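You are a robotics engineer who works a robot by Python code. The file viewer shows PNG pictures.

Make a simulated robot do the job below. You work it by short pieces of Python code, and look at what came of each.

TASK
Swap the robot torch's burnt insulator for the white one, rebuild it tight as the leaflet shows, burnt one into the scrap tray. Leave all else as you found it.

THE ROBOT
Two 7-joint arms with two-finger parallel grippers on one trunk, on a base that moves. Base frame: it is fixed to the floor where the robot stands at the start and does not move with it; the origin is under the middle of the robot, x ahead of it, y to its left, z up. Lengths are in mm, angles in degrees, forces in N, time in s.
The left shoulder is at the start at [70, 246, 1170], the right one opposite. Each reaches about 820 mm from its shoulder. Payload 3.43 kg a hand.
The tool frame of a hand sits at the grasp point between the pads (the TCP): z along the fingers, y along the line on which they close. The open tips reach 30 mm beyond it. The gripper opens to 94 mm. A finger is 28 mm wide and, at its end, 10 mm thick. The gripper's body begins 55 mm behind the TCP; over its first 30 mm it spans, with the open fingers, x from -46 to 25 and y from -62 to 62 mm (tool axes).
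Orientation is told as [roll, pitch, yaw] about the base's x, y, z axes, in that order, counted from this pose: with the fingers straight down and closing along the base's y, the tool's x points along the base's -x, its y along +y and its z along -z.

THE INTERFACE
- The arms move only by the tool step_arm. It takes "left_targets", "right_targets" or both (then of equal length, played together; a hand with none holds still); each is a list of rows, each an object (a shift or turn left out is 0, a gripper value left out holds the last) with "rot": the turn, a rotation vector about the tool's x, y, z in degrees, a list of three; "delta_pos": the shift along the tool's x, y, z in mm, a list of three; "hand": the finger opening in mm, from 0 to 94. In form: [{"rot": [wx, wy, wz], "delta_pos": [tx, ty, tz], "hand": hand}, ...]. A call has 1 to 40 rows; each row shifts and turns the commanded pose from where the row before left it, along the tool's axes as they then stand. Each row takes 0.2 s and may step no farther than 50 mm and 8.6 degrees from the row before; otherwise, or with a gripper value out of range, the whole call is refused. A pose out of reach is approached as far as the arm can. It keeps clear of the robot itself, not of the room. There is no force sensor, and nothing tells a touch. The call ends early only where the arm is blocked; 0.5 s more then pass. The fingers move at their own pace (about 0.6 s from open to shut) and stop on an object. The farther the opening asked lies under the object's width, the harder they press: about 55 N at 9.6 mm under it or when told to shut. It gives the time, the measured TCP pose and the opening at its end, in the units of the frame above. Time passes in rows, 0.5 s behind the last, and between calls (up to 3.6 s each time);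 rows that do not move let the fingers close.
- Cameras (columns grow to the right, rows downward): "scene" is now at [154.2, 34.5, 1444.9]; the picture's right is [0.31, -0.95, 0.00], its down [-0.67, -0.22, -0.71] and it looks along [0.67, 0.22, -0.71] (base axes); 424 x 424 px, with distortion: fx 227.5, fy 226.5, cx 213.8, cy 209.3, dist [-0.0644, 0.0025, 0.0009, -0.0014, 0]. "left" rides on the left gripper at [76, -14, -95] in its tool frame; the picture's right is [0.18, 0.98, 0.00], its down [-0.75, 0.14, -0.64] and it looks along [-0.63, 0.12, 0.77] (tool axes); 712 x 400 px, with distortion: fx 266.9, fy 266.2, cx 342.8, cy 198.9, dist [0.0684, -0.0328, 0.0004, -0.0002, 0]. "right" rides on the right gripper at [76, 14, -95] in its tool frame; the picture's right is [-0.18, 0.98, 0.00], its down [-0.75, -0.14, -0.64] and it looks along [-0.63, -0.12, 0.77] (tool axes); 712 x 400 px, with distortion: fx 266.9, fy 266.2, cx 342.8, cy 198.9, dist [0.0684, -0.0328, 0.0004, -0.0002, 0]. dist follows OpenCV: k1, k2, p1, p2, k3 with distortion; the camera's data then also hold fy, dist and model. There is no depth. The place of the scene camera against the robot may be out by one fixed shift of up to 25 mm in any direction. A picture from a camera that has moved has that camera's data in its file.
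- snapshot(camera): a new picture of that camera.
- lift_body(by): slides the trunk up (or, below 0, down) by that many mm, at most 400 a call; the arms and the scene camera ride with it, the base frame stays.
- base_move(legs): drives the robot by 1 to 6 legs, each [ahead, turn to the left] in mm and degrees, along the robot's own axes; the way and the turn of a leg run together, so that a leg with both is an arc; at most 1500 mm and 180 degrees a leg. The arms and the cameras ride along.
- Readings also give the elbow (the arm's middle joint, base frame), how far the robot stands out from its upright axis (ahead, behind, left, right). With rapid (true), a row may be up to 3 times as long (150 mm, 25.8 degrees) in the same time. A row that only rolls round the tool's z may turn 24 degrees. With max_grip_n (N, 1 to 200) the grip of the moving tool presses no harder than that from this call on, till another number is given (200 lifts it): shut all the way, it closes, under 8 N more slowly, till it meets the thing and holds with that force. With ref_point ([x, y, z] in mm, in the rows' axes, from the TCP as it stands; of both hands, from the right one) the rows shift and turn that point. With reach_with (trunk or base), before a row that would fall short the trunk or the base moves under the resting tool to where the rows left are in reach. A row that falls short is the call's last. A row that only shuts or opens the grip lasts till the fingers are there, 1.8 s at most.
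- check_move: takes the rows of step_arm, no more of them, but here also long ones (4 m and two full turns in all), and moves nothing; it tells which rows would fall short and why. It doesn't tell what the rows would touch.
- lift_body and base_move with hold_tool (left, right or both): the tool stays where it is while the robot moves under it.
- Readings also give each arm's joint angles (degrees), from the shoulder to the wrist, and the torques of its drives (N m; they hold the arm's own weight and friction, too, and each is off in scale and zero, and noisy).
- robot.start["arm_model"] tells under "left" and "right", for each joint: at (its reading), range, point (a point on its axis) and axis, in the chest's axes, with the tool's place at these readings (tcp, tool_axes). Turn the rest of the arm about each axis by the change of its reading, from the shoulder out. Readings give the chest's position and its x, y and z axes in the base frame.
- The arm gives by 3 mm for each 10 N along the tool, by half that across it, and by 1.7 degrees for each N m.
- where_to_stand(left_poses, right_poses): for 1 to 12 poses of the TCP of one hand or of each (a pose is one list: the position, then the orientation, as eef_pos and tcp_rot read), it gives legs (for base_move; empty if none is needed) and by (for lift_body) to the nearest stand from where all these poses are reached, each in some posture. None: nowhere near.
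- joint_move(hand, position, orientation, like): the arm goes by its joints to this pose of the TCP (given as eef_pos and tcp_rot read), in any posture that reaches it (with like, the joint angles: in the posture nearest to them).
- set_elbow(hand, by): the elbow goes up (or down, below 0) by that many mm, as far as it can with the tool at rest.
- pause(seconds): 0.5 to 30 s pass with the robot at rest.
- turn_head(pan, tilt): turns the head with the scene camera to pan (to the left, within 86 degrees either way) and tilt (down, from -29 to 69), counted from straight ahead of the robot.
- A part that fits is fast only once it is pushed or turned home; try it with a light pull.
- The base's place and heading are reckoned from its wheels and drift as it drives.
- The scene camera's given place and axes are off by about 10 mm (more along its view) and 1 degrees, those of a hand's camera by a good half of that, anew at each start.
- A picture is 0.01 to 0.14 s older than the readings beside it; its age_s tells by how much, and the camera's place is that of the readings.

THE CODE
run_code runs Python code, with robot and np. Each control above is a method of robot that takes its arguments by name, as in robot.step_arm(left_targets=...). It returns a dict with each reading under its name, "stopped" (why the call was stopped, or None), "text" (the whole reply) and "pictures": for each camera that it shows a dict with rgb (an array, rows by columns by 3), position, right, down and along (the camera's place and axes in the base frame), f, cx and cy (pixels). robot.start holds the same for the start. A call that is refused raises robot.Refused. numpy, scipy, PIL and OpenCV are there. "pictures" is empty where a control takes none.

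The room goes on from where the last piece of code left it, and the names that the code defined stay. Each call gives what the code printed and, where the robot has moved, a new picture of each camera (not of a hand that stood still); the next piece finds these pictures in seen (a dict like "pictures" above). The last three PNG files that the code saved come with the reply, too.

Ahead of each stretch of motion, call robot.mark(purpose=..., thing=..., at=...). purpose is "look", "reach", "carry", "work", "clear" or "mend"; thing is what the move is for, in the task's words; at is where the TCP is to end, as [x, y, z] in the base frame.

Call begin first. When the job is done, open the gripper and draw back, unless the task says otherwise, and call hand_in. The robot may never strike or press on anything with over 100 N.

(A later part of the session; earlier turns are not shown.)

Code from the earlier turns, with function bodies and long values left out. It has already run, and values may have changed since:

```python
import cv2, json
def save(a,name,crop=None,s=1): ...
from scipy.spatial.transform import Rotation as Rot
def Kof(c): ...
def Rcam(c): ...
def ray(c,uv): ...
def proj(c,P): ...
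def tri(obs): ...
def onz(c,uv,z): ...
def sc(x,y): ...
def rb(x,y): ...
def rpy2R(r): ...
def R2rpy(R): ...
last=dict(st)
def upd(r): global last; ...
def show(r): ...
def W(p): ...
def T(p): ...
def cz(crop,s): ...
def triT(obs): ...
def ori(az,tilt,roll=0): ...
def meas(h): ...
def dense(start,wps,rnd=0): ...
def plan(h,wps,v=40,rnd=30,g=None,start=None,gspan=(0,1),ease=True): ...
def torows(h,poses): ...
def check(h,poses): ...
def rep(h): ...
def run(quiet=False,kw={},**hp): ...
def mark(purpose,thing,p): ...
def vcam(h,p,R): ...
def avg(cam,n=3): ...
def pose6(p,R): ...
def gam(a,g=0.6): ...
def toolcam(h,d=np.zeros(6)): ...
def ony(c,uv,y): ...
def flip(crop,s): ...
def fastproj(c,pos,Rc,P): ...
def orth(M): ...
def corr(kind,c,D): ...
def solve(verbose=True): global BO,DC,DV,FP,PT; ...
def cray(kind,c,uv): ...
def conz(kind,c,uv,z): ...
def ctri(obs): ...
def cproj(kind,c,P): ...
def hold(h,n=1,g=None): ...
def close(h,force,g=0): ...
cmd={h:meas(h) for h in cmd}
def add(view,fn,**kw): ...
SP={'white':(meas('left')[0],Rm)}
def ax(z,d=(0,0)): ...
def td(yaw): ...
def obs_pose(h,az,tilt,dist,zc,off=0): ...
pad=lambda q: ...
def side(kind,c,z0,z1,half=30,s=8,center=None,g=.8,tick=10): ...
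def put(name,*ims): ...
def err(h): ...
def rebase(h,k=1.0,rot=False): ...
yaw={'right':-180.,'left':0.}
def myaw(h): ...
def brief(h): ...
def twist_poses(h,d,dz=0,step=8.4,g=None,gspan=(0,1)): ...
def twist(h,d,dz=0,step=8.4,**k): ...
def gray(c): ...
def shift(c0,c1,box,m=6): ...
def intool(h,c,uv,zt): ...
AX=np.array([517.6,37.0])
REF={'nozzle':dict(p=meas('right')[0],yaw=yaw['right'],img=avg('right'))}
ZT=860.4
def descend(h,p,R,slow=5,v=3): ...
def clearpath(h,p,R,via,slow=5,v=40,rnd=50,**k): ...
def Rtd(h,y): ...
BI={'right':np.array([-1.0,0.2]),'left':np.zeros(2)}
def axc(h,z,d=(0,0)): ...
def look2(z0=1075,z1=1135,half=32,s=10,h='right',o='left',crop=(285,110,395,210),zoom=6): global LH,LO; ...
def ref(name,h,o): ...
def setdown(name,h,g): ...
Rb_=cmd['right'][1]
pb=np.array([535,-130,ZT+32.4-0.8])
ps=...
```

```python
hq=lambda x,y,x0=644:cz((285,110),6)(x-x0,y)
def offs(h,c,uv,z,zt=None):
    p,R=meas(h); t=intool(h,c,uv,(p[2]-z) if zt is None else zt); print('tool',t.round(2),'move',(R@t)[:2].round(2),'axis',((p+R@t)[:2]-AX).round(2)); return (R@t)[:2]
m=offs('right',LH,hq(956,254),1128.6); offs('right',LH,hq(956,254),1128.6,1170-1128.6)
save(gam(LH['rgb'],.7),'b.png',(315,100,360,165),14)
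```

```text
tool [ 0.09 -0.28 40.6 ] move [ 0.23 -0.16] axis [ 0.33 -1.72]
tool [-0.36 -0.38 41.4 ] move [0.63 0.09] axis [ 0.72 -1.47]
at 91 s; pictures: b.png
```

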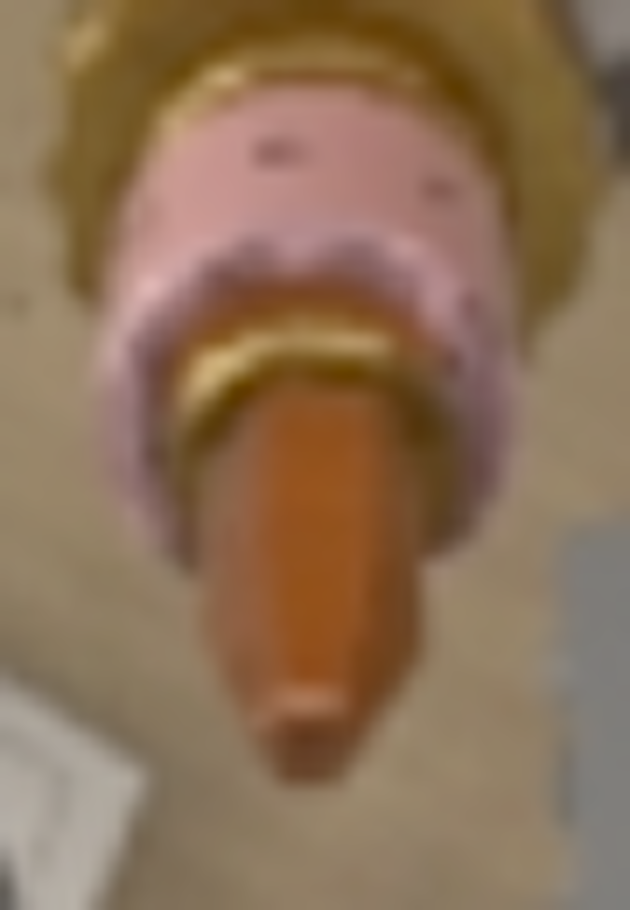

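```python
BI['right']=np.array([-0.7,0.2])
run(right=plan('right',[(axc('right',1135.5),cmd['right'][1])],v=14))
look2(1085,1135)
```

```text
right t 93.1 pos [ 517.748   35.315 1137.4  ] err [ 0.848 -1.885  1.9  ] roterr [-0.1 -0.2 -0.2] grip 24.4 q [146.2, -3.4, 46.8, 81.6, 131.9, 86.8, 159.0] tq [12.02, 5.38, 4.1, -6.37, -0.06, -0.03, 0.02]
at 93 s; pictures: scene, right, a.png
```

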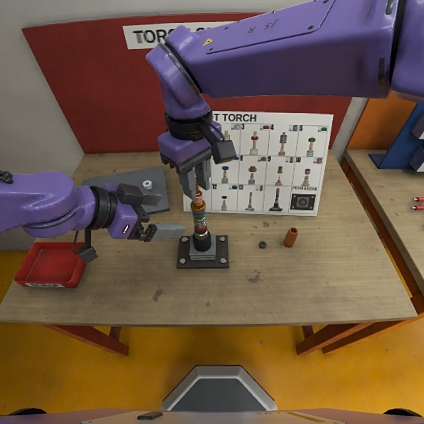

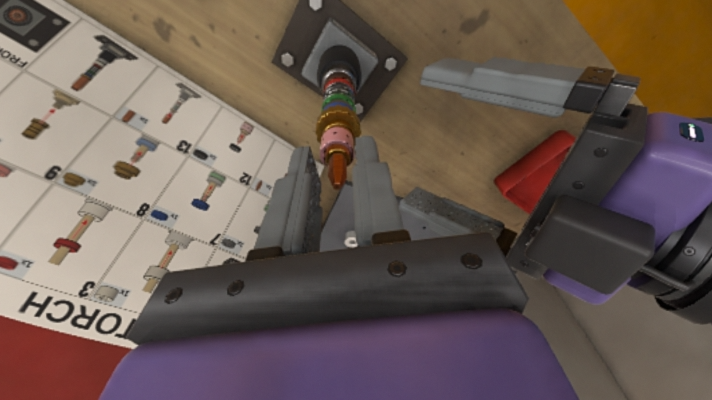

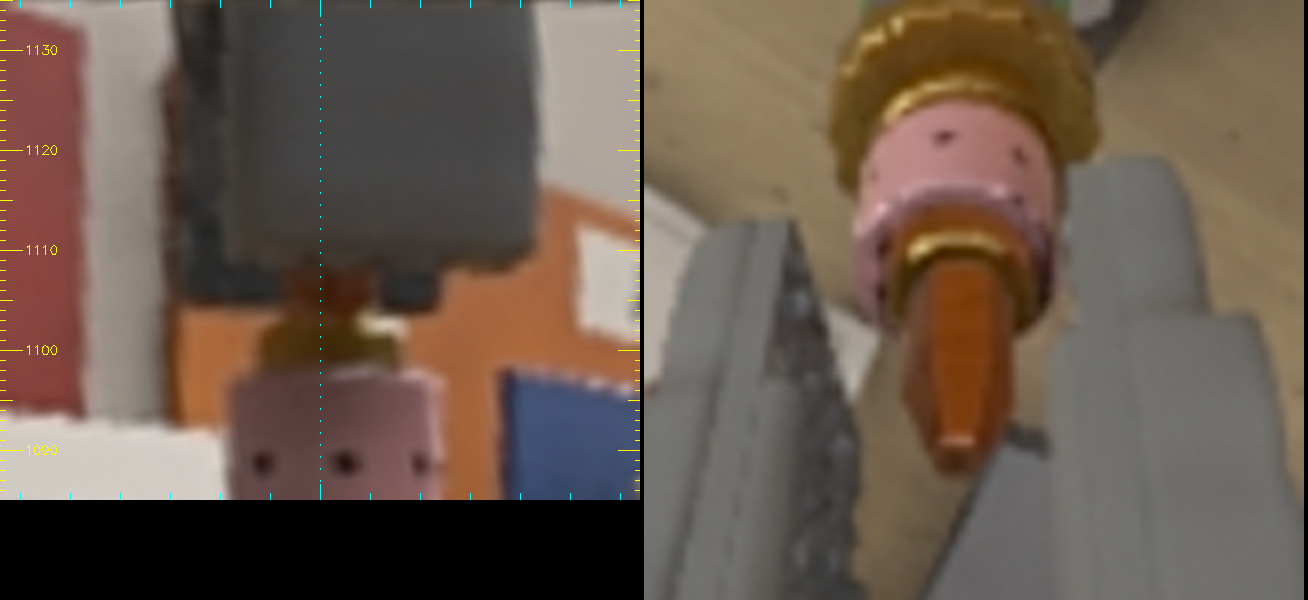

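```python
mark('work','contact tip',ax(1141))
close('right',45); ref('tip','right','left'); offs('right',REF['tip']['img'],hq(956,457),1128.6,1136.2-1128.6)
twist('right',8,0.8,step=4)
tip_turn=8
for i in range(3):
    twist('right',105,2.6 if i==0 else 0.8); tip_turn+=105
    look2(1085,1135)
    if i>0 and err('right')[2]>-0.3 and last['right_joint torques'][0]<14: break
print(tip_turn)
```

```text
right t 94.8 pos [ 517.826   35.499 1137.3  ] err [ 0.926 -1.701  1.8  ] roterr [-0.  -0.2 -0.1] grip 8.7 q [146.2, -3.4, 46.8, 81.6, 131.8, 86.7, 159.1] tq [12.25, 6.53, 3.63, -6.15, -0.29, 0.02, -0.16]
tool [-1.22 -0.02  7.6 ] move [0.89 0.87] axis [ 1.12 -0.63]
r yaw -306.9 (lag 0.10) z 1137.3 (dz 1.0) xy-AX [ 0.37 -1.67] grip 8.6 J7 152 tq7 -0.14 tq1 11.9
r yaw -201.7 (lag 0.30) z 1137.6 (dz -1.3) xy-AX [1.46 0.15] grip 8.4 J7 52 tq7 -0.07 tq1 14.9
r yaw -96.4 (lag 0.60) z 1137.7 (dz -2.0) xy-AX [0.04 0.64] grip 8.4 J7 -51 tq7 -0.05 tq1 16.2
r yaw 8.6 (lag 0.60) z 1137.1 (dz -3.4) xy-AX [ 0.39 -1.89] grip 8.4 J7 -156 tq7 -0.07 tq1 18.9
323
at 106 s; pictures: scene, right, a.png
```

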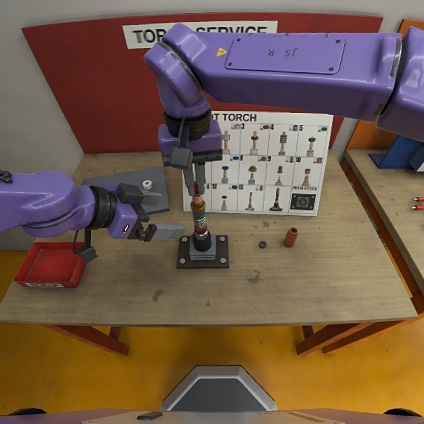

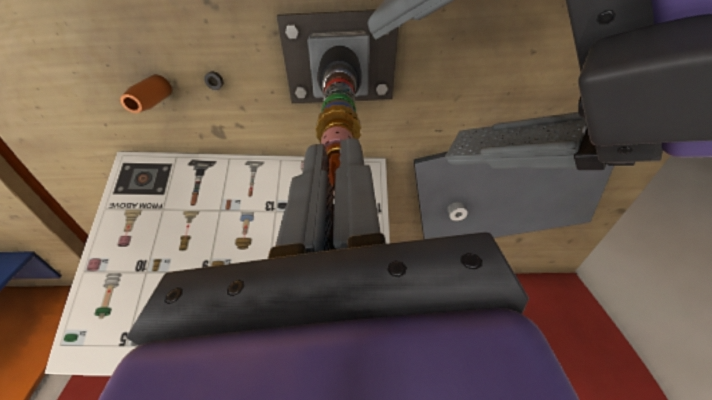

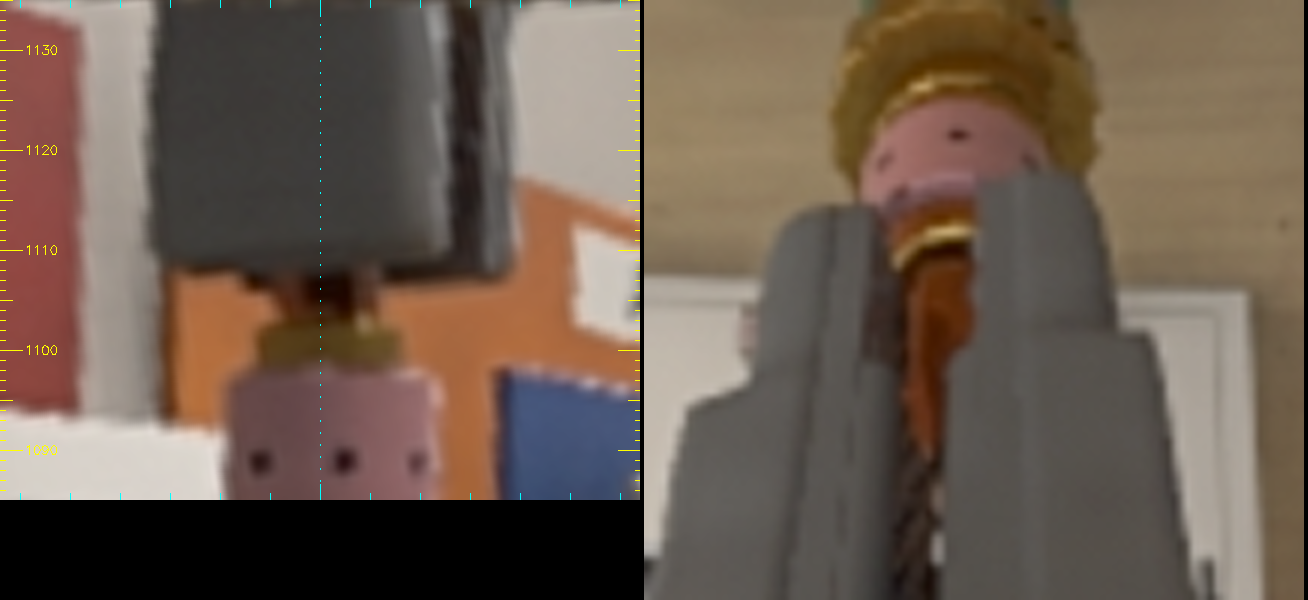

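```python
mark('work','contact tip',ax(1137))
pz=axc('right',1136.3,(0.5,0.5))
run(quiet=True,right=[(pz,cmd['right'][1],None),(pz,cmd['right'][1],20)]); brief('right')
twist('right',-300,0,step=23.5)
look2(1085,1135)
```

```text
r yaw 8.2 (lag 0.20) z 1137.1 (dz 0.8) xy-AX [-0.18 -1.44] grip 20.0 J7 -155 tq7 0.01 tq1 13.5
r yaw -292.0 (lag 0.00) z 1136.8 (dz 0.5) xy-AX [0.93 0.16] grip 20.0 J7 139 tq7 0.01 tq1 13.2
at 110 s; pictures: scene, right, a.png
```

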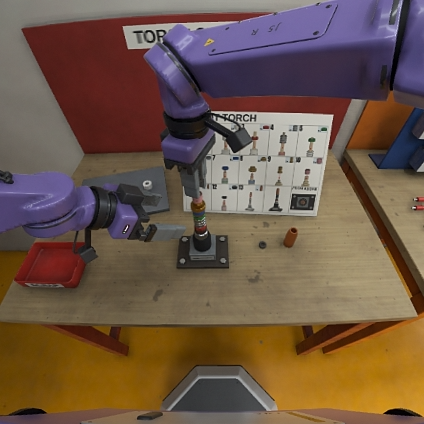

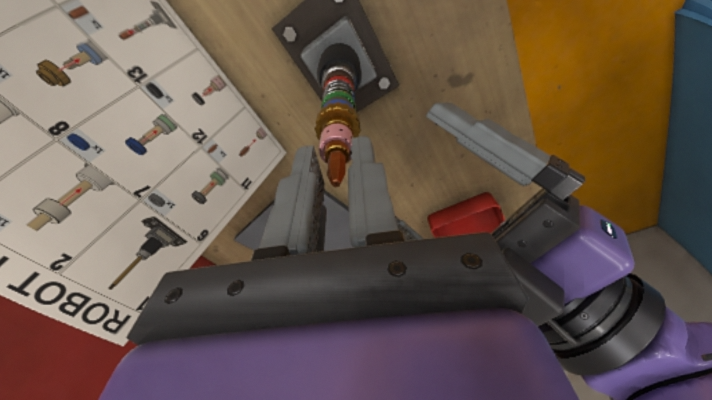

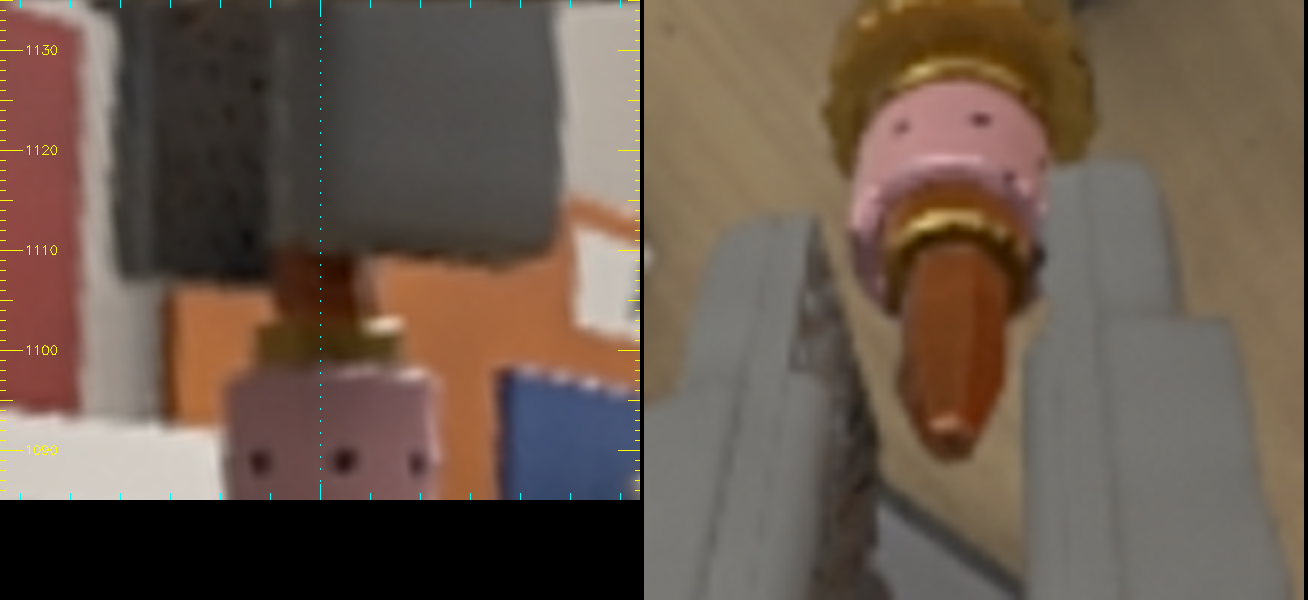

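```python
m=offs('right',LH,hq(949,441),1129.6,1137.5-1129.6)
close('right',45); ref('tip','right','left')
for i in range(3):
    twist('right',95,3.0 if i==0 else 0.3); tip_turn+=95
    if err('right')[2]>-0.8 and last['right_joint torques'][0]<14.3: break
look2(1085,1135); print(tip_turn)
```

```text
tool [ 0.4  -0.32  7.9 ] move [ 0.16 -0.49] axis [ 1.09 -0.34]
right t 110.6 pos [ 518.526   37.158 1136.7  ] err [ 1.126 -0.542  0.4  ] roterr [ 0.2 -0.  -0.2] grip 8.2 q [143.2, -1.1, 50.9, 81.2, 125.4, 88.9, 138.6] tq [12.67, 5.22, 5.27, -5.26, 0.26, 0.26, 0.02]
r yaw -196.9 (lag 0.10) z 1137.0 (dz -2.3) xy-AX [0.98 0.03] grip 8.2 J7 48 tq7 -0.08 tq1 14.2
r yaw -101.9 (lag 0.10) z 1137.3 (dz -2.3) xy-AX [ 1.03 -0.1 ] grip 8.2 J7 -46 tq7 -0.07 tq1 14.4
r yaw -6.7 (lag 0.30) z 1138.8 (dz -1.1) xy-AX [0.52 0.22] grip 8.2 J7 -140 tq7 0.00 tq1 15.7
608
at 120 s; pictures: scene, right, a.png
```

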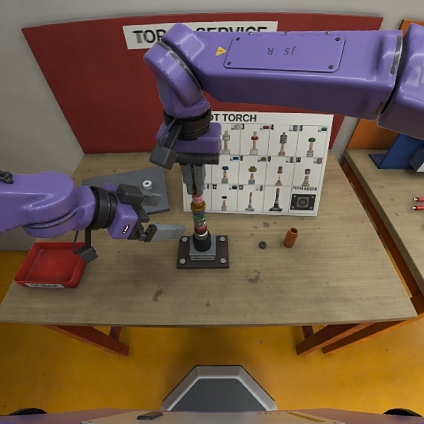

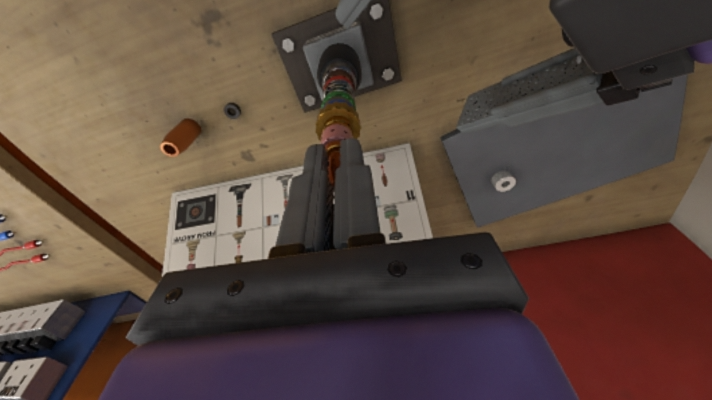

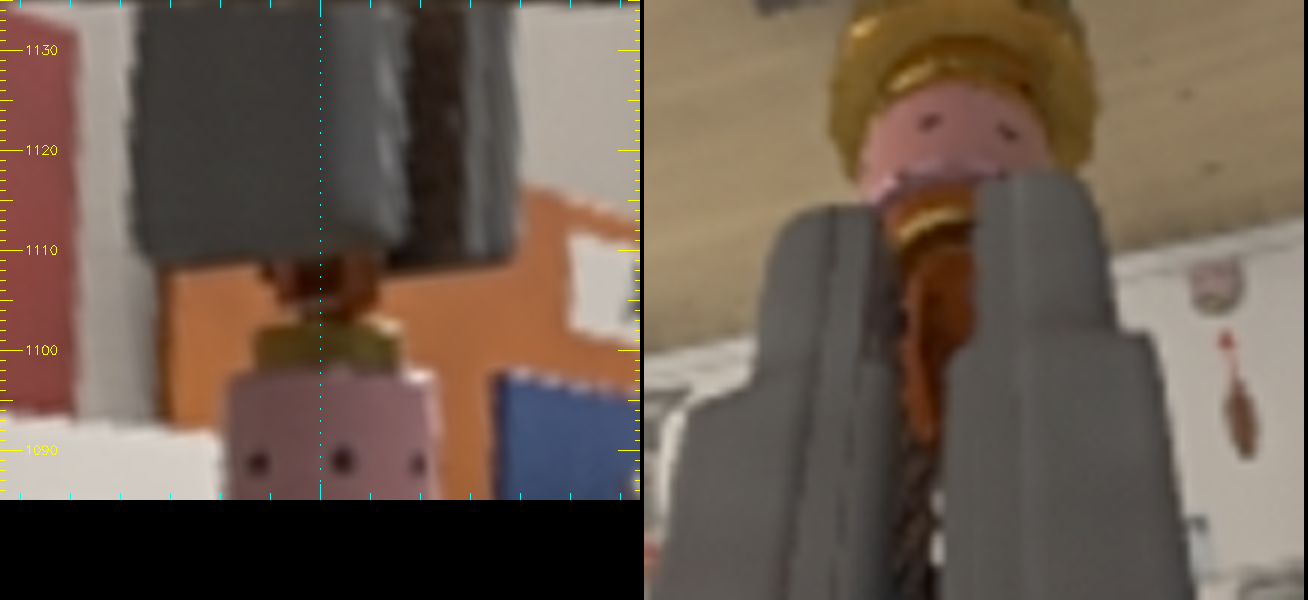

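```python
twist('right',24,2.0); tip_turn+=24
look2(1085,1135); print(tip_turn)
```

```text
r yaw 17.2 (lag 0.20) z 1138.9 (dz -3.0) xy-AX [0.47 0.35] grip 8.2 J7 -164 tq7 -0.07 tq1 17.7
632
at 121 s; pictures: scene, right, a.png
```

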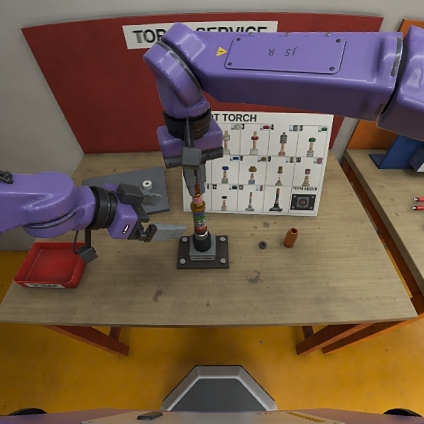

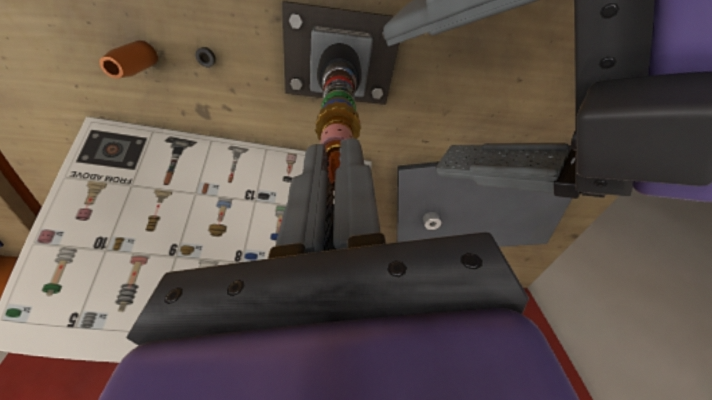

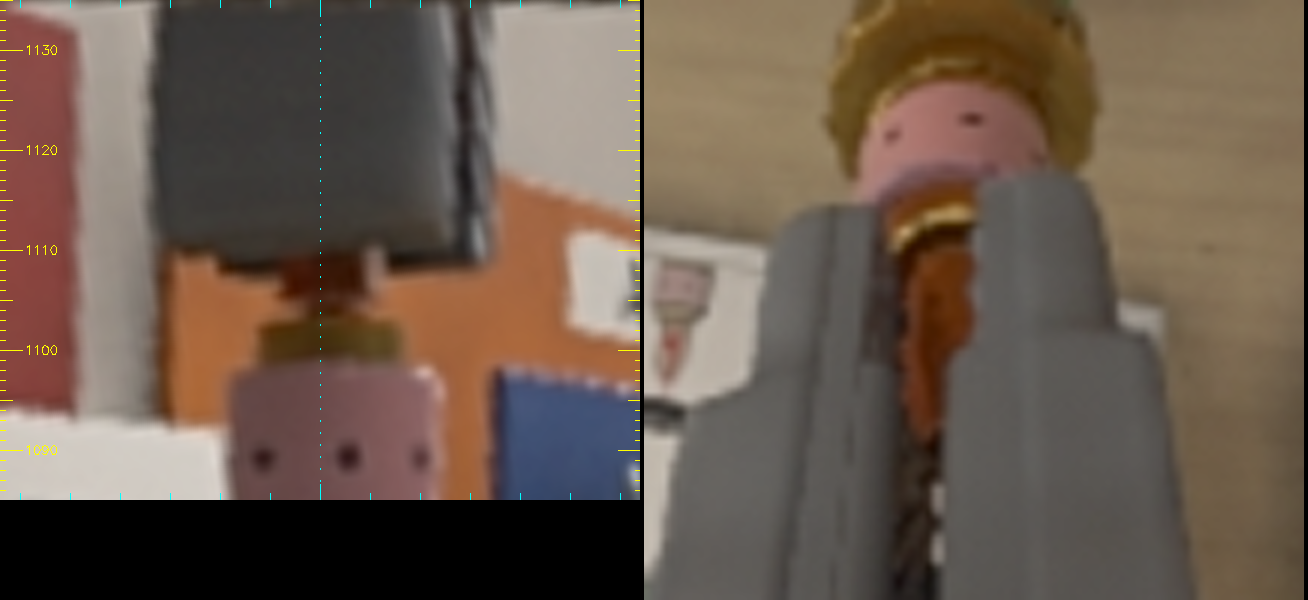

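```python
def rewind(h,d,zc,gopen,dxy=(0,0)):
    pz=axc(h,zc,dxy)
    run(quiet=True,**{h:[(pz,cmd[h][1],None),(pz,cmd[h][1],gopen)]})
    twist(h,d,0,step=23.5)
BI['right']=np.array([-0.2,0.5])
rewind('right',-300,1137.3,20)
close('right',45); ref('tip','right','left')
for i in range(3):
    twist('right',[105,95,95][i],3.3 if i==0 else 0.3); tip_turn+=[105,95,95][i]
    if err('right')[2]>-0.8 and last['right_joint torques'][0]<13.8: break
look2(1085,1135); print(tip_turn)
```

```text
r yaw -283.0 (lag 0.00) z 1137.0 (dz -0.3) xy-AX [ 0.06 -2.41] grip 20.1 J7 130 tq7 -0.02 tq1 13.4
right t 127.1 pos [ 517.199   34.787 1136.9  ] err [-0.201 -2.713 -0.4  ] roterr [ 0.   0.1 -0.2] grip 8.2 q [141.4, 0.3, 53.0, 81.1, 122.1, 90.4, 130.3] tq [12.43, 4.98, 5.19, -6.39, -0.09, 0.09, -0.02]
r yaw -177.6 (lag 0.40) z 1137.9 (dz -2.7) xy-AX [1.32 0.32] grip 8.2 J7 29 tq7 -0.07 tq1 16.5
r yaw -82.5 (lag 0.50) z 1138.6 (dz -2.3) xy-AX [ 1.4  -0.26] grip 8.2 J7 -65 tq7 -0.06 tq1 17.2
r yaw 12.7 (lag 0.70) z 1138.0 (dz -3.2) xy-AX [ 0.67 -0.71] grip 8.2 J7 -160 tq7 -0.06 tq1 17.1
927
at 136 s; pictures: scene, right, a.png
```

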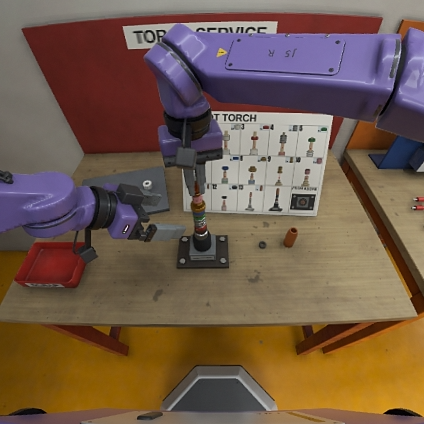

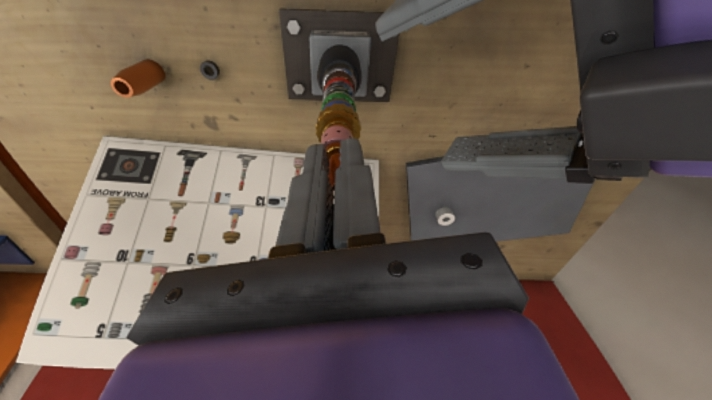

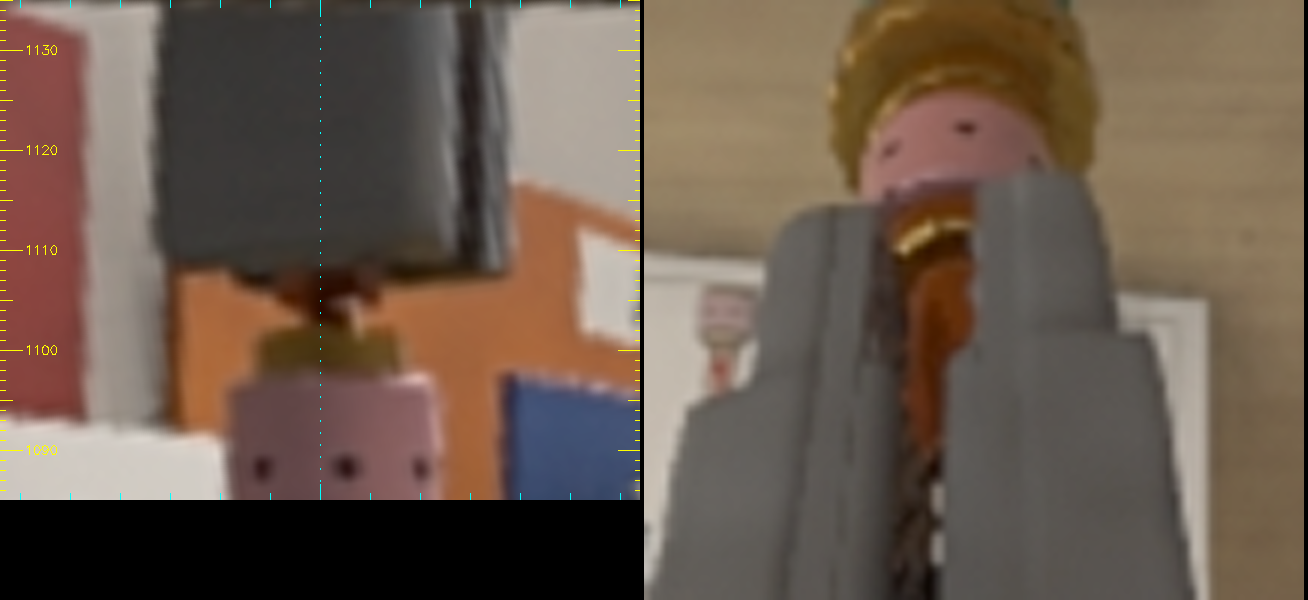

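```python
def unscrew(h,d,lift,step=17):
    ps=twist_poses(h,8,lift); p,R,_=ps[-1]; n=int(np.ceil((d-8)/step)) if d>8 else 0
    ps+=[(p,R@Rot.from_euler('z',-(d-8)*i/n,degrees=True).as_matrix(),None) for i in range(1,n+1)]
    r=run(quiet=True,**{h:ps}); yaw[h]+=d; brief(h); return r
BI['right']=np.array([0,0.6])
rewind('right',-300,1138.5,20)
close('right',45); ref('tip','right','left')
for i,d in enumerate([170,130]):
    unscrew('right',d,3.5 if i==0 else 0.3); tip_turn+=d
    if err('right')[2]>-0.8 and last['right_joint torques'][0]<14.3: break
look2(1085,1135); print(tip_turn)
```

```text
r yaw -287.4 (lag 0.60) z 1138.6 (dz 0.1) xy-AX [ 1.07 -1.31] grip 20.0 J7 135 tq7 0.01 tq1 13.4
right t 141.2 pos [ 517.152   36.218 1138.3  ] err [-0.448 -1.382 -0.2  ] roterr [ 0.001  0.3   -0.4  ] grip 8.0 q [141.6, 0.0, 52.7, 80.8, 122.5, 90.6, 134.9] tq [12.36, 4.87, 5.18, -6.32, -0.09, 0.06, -0.05]
r yaw -117.4 (lag 0.60) z 1139.0 (dz -3.0) xy-AX [0.69 0.37] grip 8.0 J7 -30 tq7 -0.07 tq1 18.5
r yaw 12.5 (lag 0.50) z 1140.2 (dz -2.1) xy-AX [ 0.47 -1.17] grip 8.0 J7 -160 tq7 -0.06 tq1 17.7
1227
at 146 s; pictures: scene, a.png
```

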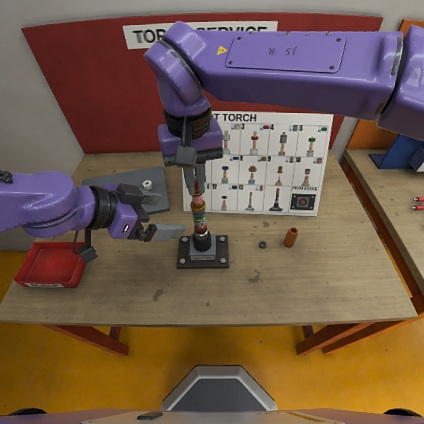

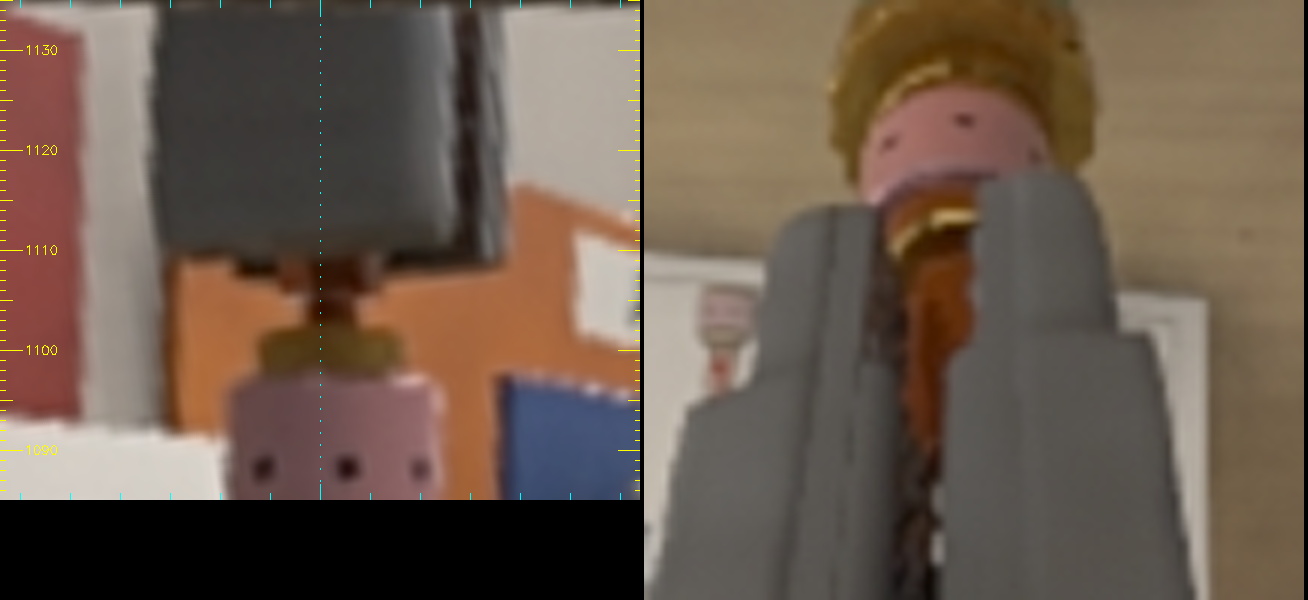

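```python
zc=1139.6
for k in range(2):
    rewind('right',-300,zc,20)
    close('right',45); ref('tip','right','left')
    unscrew('right',300,3.8); tip_turn+=300; zc+=0.85
    if last['right_joint torques'][0]<15: break
look2(1085,1135); print(tip_turn)
```

```text
r yaw -287.7 (lag 0.30) z 1140.5 (dz 0.9) xy-AX [ 0.07 -1.87] grip 19.8 J7 136 tq7 0.02 tq1 13.3
right t 151.4 pos [ 517.404   35.786 1140.4  ] err [-0.196 -1.814  0.8  ] roterr [ 0.1 -0.  -0.2] grip 8.2 q [141.2, 0.5, 53.7, 80.7, 121.2, 91.1, 135.6] tq [12.92, 4.82, 5.28, -6.28, -0.1, -0.01, -0.01]
r yaw 12.3 (lag 0.30) z 1142.2 (dz -1.2) xy-AX [ 0.81 -0.12] grip 8.2 J7 -160 tq7 -0.04 tq1 13.7
1527
at 156 s; pictures: scene, right, a.png
```

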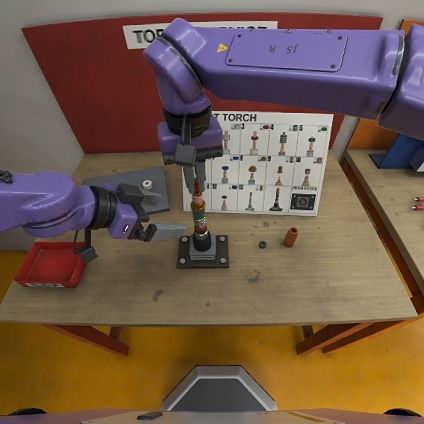

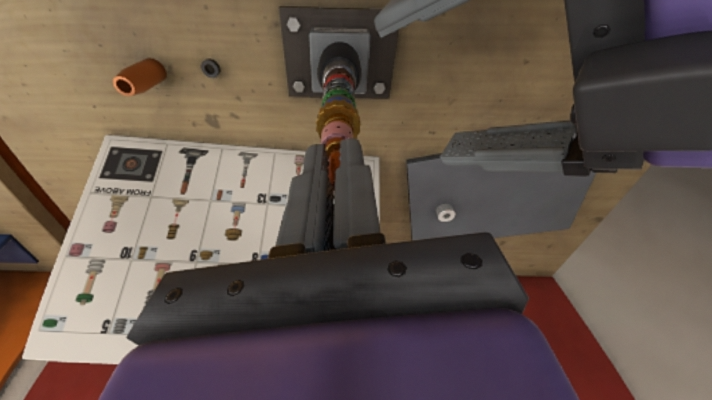

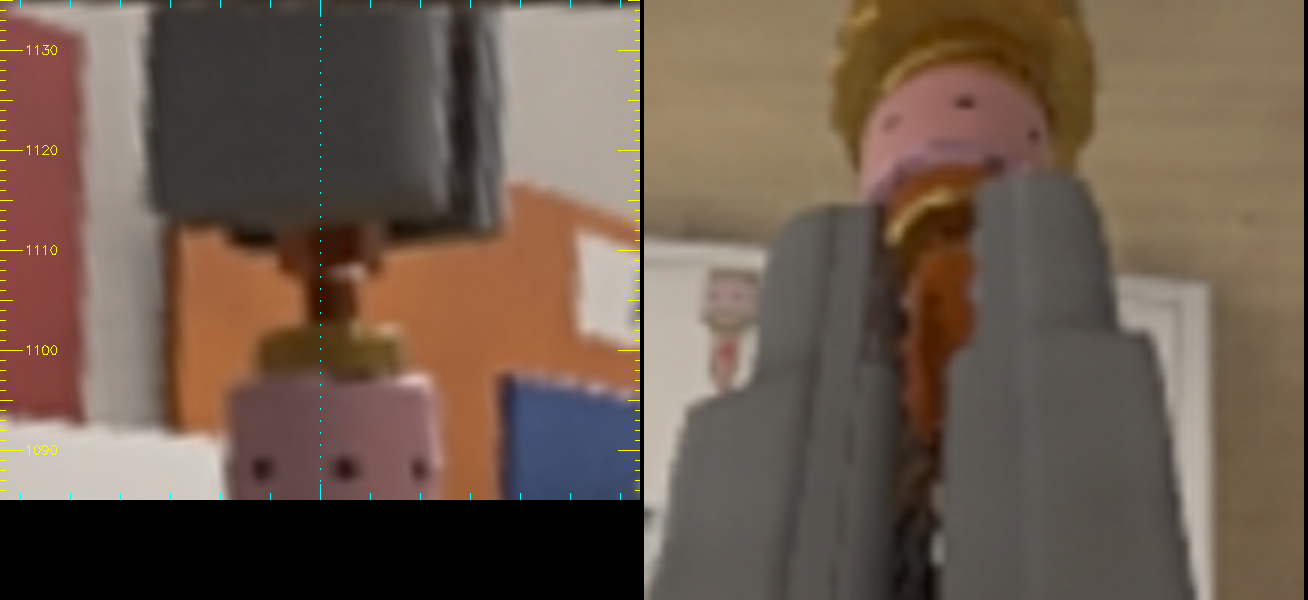

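```python
ref('tip_free','right','left')
mark('carry','contact tip',ax(1156))
run(right=plan('right',[(axc('right',1156),cmd['right'][1])],v=5))
ref('tip_up','right','left')
look2(1085,1135)
```

```text
right t 157.1 pos [ 517.854   35.053 1155.6  ] err [ 0.254 -2.547 -0.4  ] roterr [ 0.2 -0.2 -0.2] grip 8.2 q [128.8, 7.6, 71.4, 79.5, 96.7, 105.0, -161.1] tq [14.24, 3.47, 7.86, -4.84, -0.06, 0.14, -0.06]
at 157 s; pictures: scene, right, a.png
```

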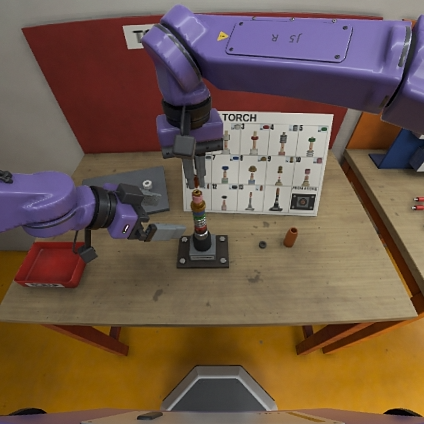

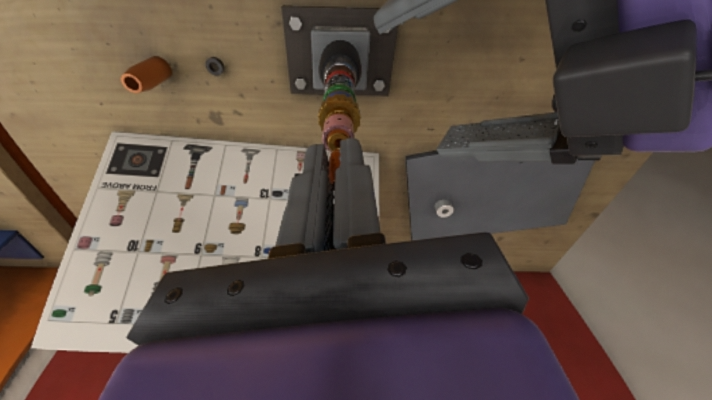

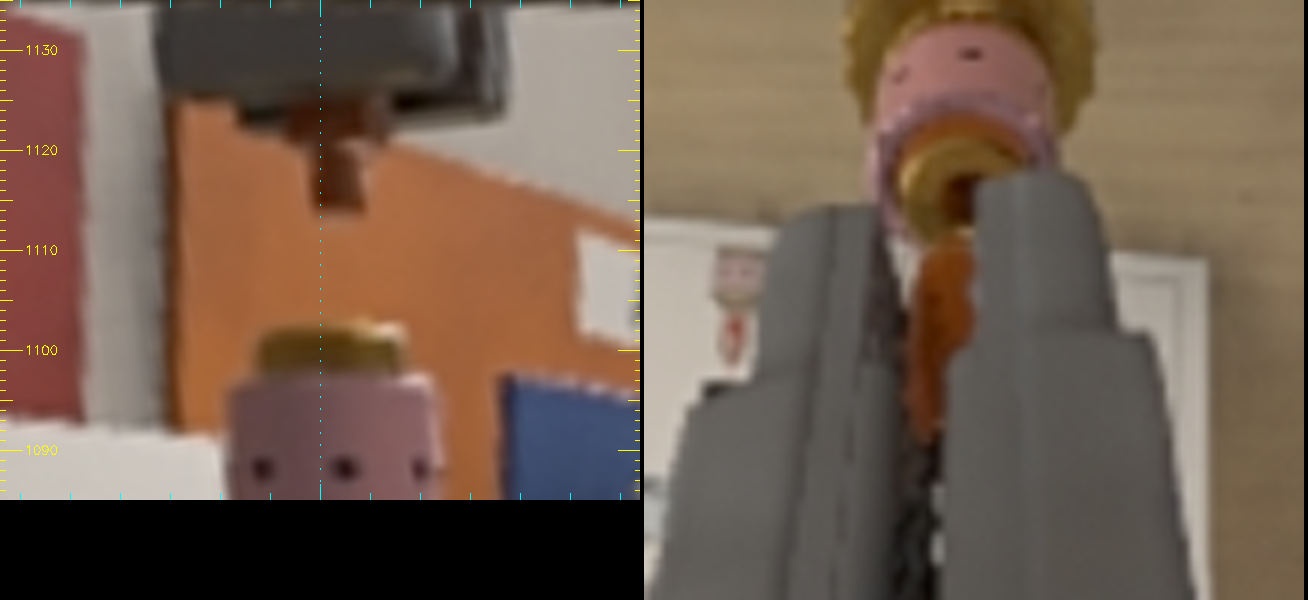

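```python
por,Ror=obs_pose('right',65,43,210,1086,off=-21); print(por)
vc=vcam('right',por,Ror); print(cproj('right',vc,[ax(z) for z in (970,1030,1087,1110,1125)]).round())
tipyaw=yaw['right']; Rtip=cmd['right'][1]
pr=plan('right',[(ax(1175,(0,-20)),Rtip),([515,-85,1160],ori(30,70)),(por,Ror)],rnd=30,v=24)
rebase('left',0)
pl=[(cmd['left'][0],cmd['left'][1],None)]*3+plan('left',[([480,135,1150],ori(-62,62)),([510,60,1175],td(-74)),(ax(1158),td(-77))],rnd=30,v=26,g=36,gspan=(.2,.9))
n=max(len(pl),len(pr)); print(len(pl),len(pr))
print(robot.check_move(left_targets=torows('left',pad(pl)),right_targets=torows('right',pad(pr)))['text'])
for i,(a_,b_) in enumerate(zip(pad(pl),pad(pr))): print(i,a_[0].round(),b_[0].round(),np.linalg.norm(a_[0]-b_[0]).round())
```

```text
[ 525.839  -79.126 1076.793]
[[449.  42.]
 [460. 120.]
 [473. 196.]
 [478. 227.]
 [482. 248.]]
18 17
every row is in reach
0 [ 481.  114. 1078.] [ 518.   29. 1164.] 126.0
1 [ 481.  114. 1078.] [ 517.   13. 1171.] 142.0
2 [ 481.  114. 1078.] [ 517.   -2. 1172.] 154.0
3 [ 481.  116. 1085.] [ 517.  -17. 1170.] 162.0
4 [ 481.  120. 1099.] [ 516.  -32. 1168.] 171.0
5 [ 481.  124. 1113.] [ 516.  -47. 1166.] 183.0
6 [ 480.  128. 1127.] [ 516.  -62. 1163.] 197.0
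7 [ 480.  131. 1140.] [ 515.  -75. 1160.] 210.0
8 [ 482.  129. 1150.] [ 516.  -83. 1154.] 214.0
9 [ 486.  121. 1155.] [ 517.  -84. 1144.] 207.0
10 [ 490.  111. 1158.] [ 519.  -83. 1133.] 198.0
11 [ 494.  100. 1162.] [ 520.  -82. 1122.] 189.0
12 [ 498.   90. 1165.] [ 521.  -82. 1112.] 181.0
13 [ 502.   80. 1168.] [ 523.  -81. 1101.] 176.0
14 [ 506.   70. 1171.] [ 524.  -80. 1090.] 171.0
15 [ 511.   57. 1170.] [ 525.  -79. 1081.] 163.0
16 [ 515.   44. 1163.] [ 526.  -79. 1077.] 151.0
17 [ 518.   37. 1158.] [ 526.  -79. 1077.] 142.0
at 157 s; pictures: scene
```

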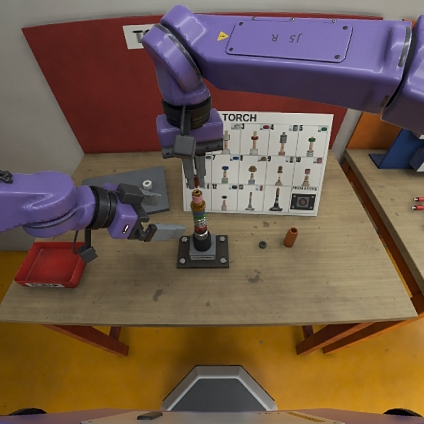

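```python
pl=[(cmd['left'][0],cmd['left'][1],None)]*2+pl
mark('reach','pink diffuser',ax(1114))
run(left=pl,right=pr); yaw['left']=-77
def lookL(z0=1060,z1=1120,half=32,s=10): look2(z0,z1,half,s,'left','right')
lookL()
```

```text
left t 163.7 pos [ 519.005   35.978 1157.4  ] err [ 1.405 -1.022 -0.6  ] roterr [0.299 0.301 0.199] grip 48.7 q [142.5, 13.8, 54.4, 89.4, -9.4, -94.9, 4.9] tq [11.11, 2.48, 7.35, -5.55, -0.07, -0.06, -0.02]
right t 163.7 pos [ 528.053  -80.09  1077.1  ] err [ 2.214 -0.964  0.307] roterr [-0.393  0.    -0.273] grip 8.2 q [118.8, 57.7, 67.3, 130.2, 63.6, 47.6, -154.6] tq [10.66, -1.22, 9.4, -1.54, -0.36, -0.54, -0.02]
at 164 s; pictures: scene, right, left, a.png
```

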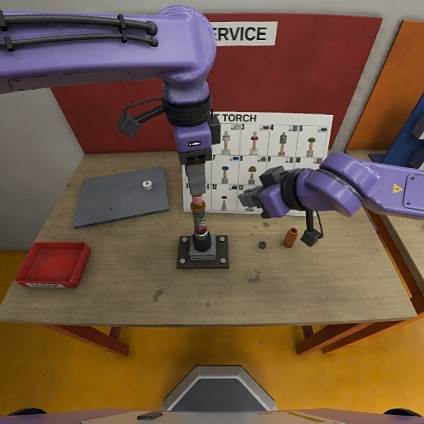

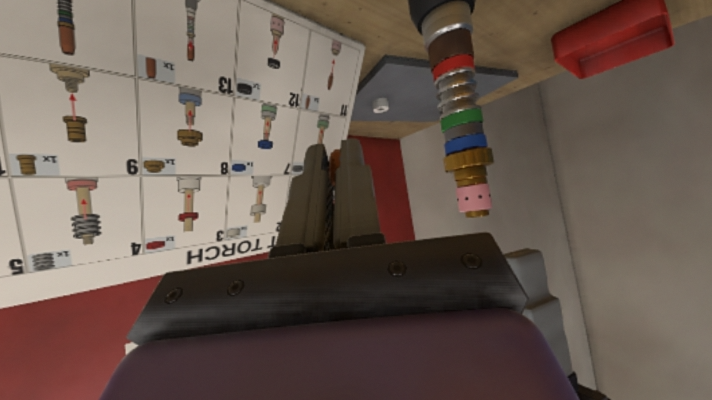

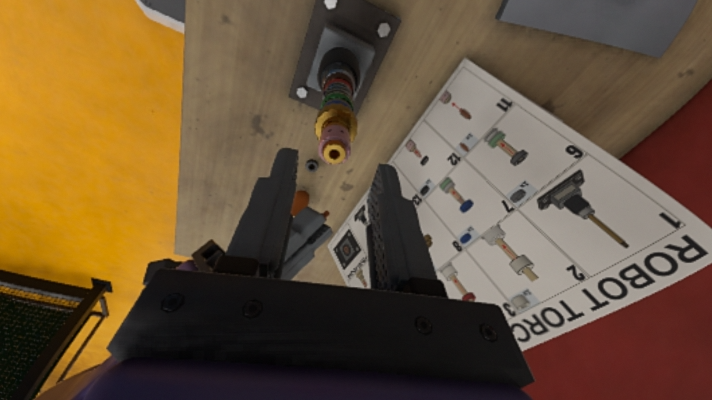

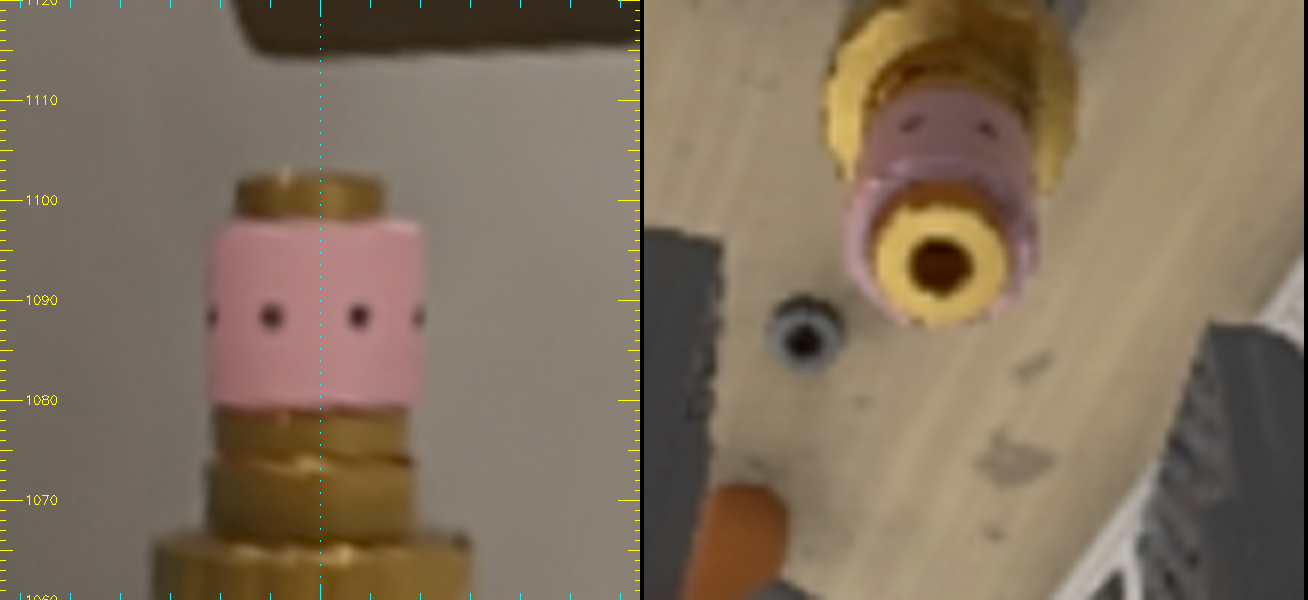

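```python
m=offs('left',LH,hq(940,266),1102.7)
def plan(h,wps,v=40,rnd=30,g=None,start=None,gspan=(0,1),ease=True):
    "poses per row; v = top step in mm per row; the opening changes once, at gspan[0] of the way"
    P,Q,I=dense(start or cmd[h],wps,rnd); N=len(P)-1; Ltot=N*0.5
    if ease:
        n=max(1,int(np.ceil(Ltot/v+1.4))) if Ltot>v*0.3 else 1
        w=np.minimum(1,np.minimum((np.arange(n)+1)/2.0,(n-np.arange(n))/2.5))
    else:
        n=max(1,int(np.ceil(Ltot/v))); w=np.ones(n)
    s=np.cumsum(w)/w.sum()
    return [(P[int(round(t*N))],Q[int(round(t*N))],g if (g is not None and t>=gspan[0]) else None) for t in s]
BI['left']=np.round(m,1); print(BI)
# take out the small tilt of the left hand
rebase('left',0); Rm_=meas('left')[1]; print(Rot.from_matrix(cmd['left'][1].T@Rm_).as_rotvec(degrees=True))
run(left=plan('left',[(axc('left',1114),cmd['left'][1])],v=15,g=35))
lookL()
```

```text
tool [-0.19 -1.   54.7 ] move [-1.28 -0.19] axis [ 0.13 -1.21]
{'right': array([0. , 0.6]), 'left': array([-1.3, -0.2])}
[0.299 0.301 0.199]
left t 165.7 pos [ 517.713   34.461 1112.5  ] err [ 1.413 -2.339 -1.5  ] roterr [0.2   0.4   0.099] grip 34.9 q [139.4, 14.1, 53.4, 93.4, -15.5, -88.0, 4.4] tq [11.09, 2.24, 7.66, -5.41, -0.05, -0.04, -0.09]
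at 166 s; pictures: scene, left, a.png
```

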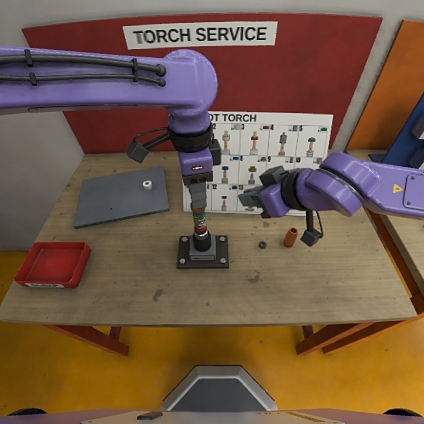

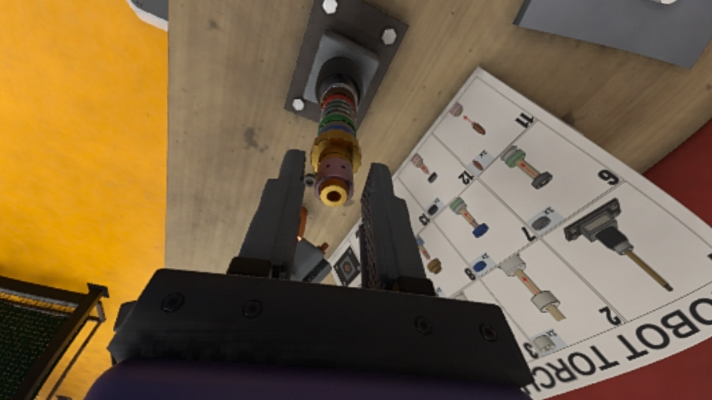

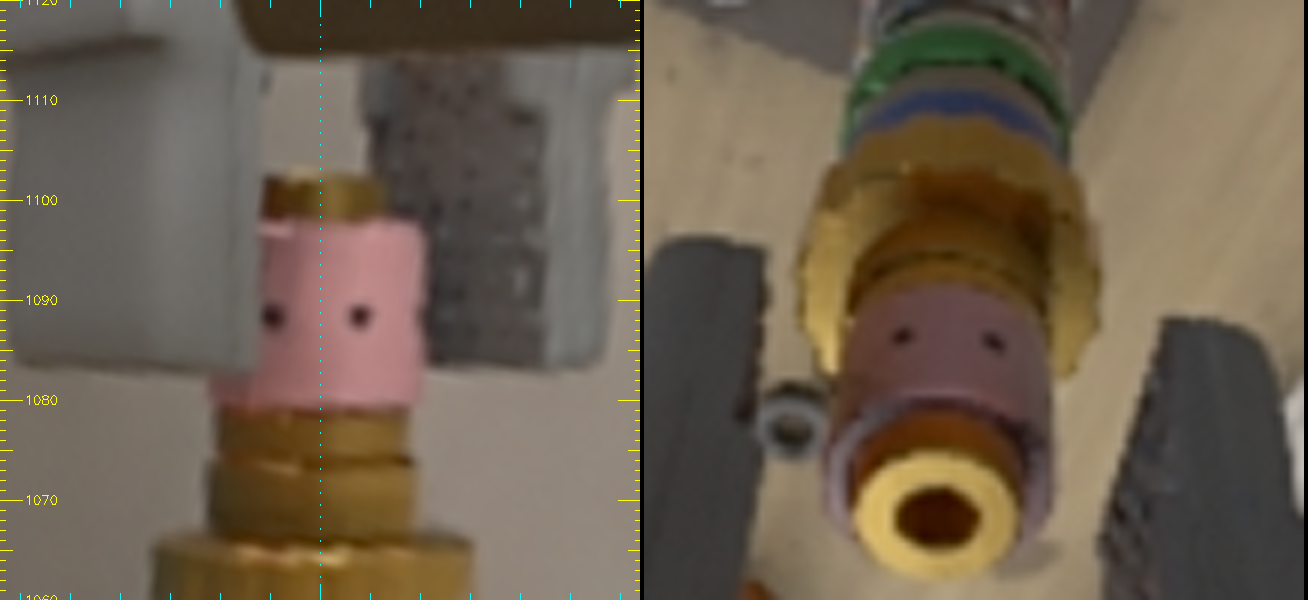

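```python
m=offs('left',LH,hq(937,517),1102.7,1113.2-1102.7)
cmd['left']=(cmd['left'][0],cmd['left'][1]@Rot.from_rotvec([0.25,0.35,0.15],degrees=True).as_matrix())
BI['left']=BI['left']+np.round(m,1); print(BI)
mark('reach','pink diffuser',ax(1114))
run(quiet=True,left=[(axc('left',1114),td(-77),None)])
close('left',12); ref('pink','left','right')
mark('carry','pink diffuser',[690,190,908])
run(left=plan('left',[(axc('left',1150),td(-77))],v=9))
lookL(); REF['pink']['up']=LH; REF['pink']['upo']=LO; REF['pink']['upcmd']=cmd['left'][0].copy()
```

```text
tool [ 0.71 -0.32 10.5 ] move [-0.52  0.69] axis [-0.41 -1.85]
{'right': array([0. , 0.6]), 'left': array([-1.8,  0.5])}
left t 167.5 pos [ 517.447   35.117 1112.7  ] err [ 1.647 -2.383 -1.3  ] roterr [-0.1 -0.1 -0.3] grip 19.6 q [139.7, 14.6, 53.3, 94.1, -16.0, -87.0, 4.5] tq [11.01, 1.34, 8.03, -5.81, 0.03, -0.09, -0.09]
left t 169.1 pos [ 517.621   34.5   1149.   ] err [ 1.821 -3.    -1.   ] roterr [-0.1 -0.1 -0.3] grip 19.6 q [142.5, 14.2, 54.1, 90.9, -10.8, -92.6, 4.9] tq [11.4, 1.7, 7.64, -6.03, 0.07, -0.14, -0.05]
at 169 s; pictures: scene, left, a.png
```

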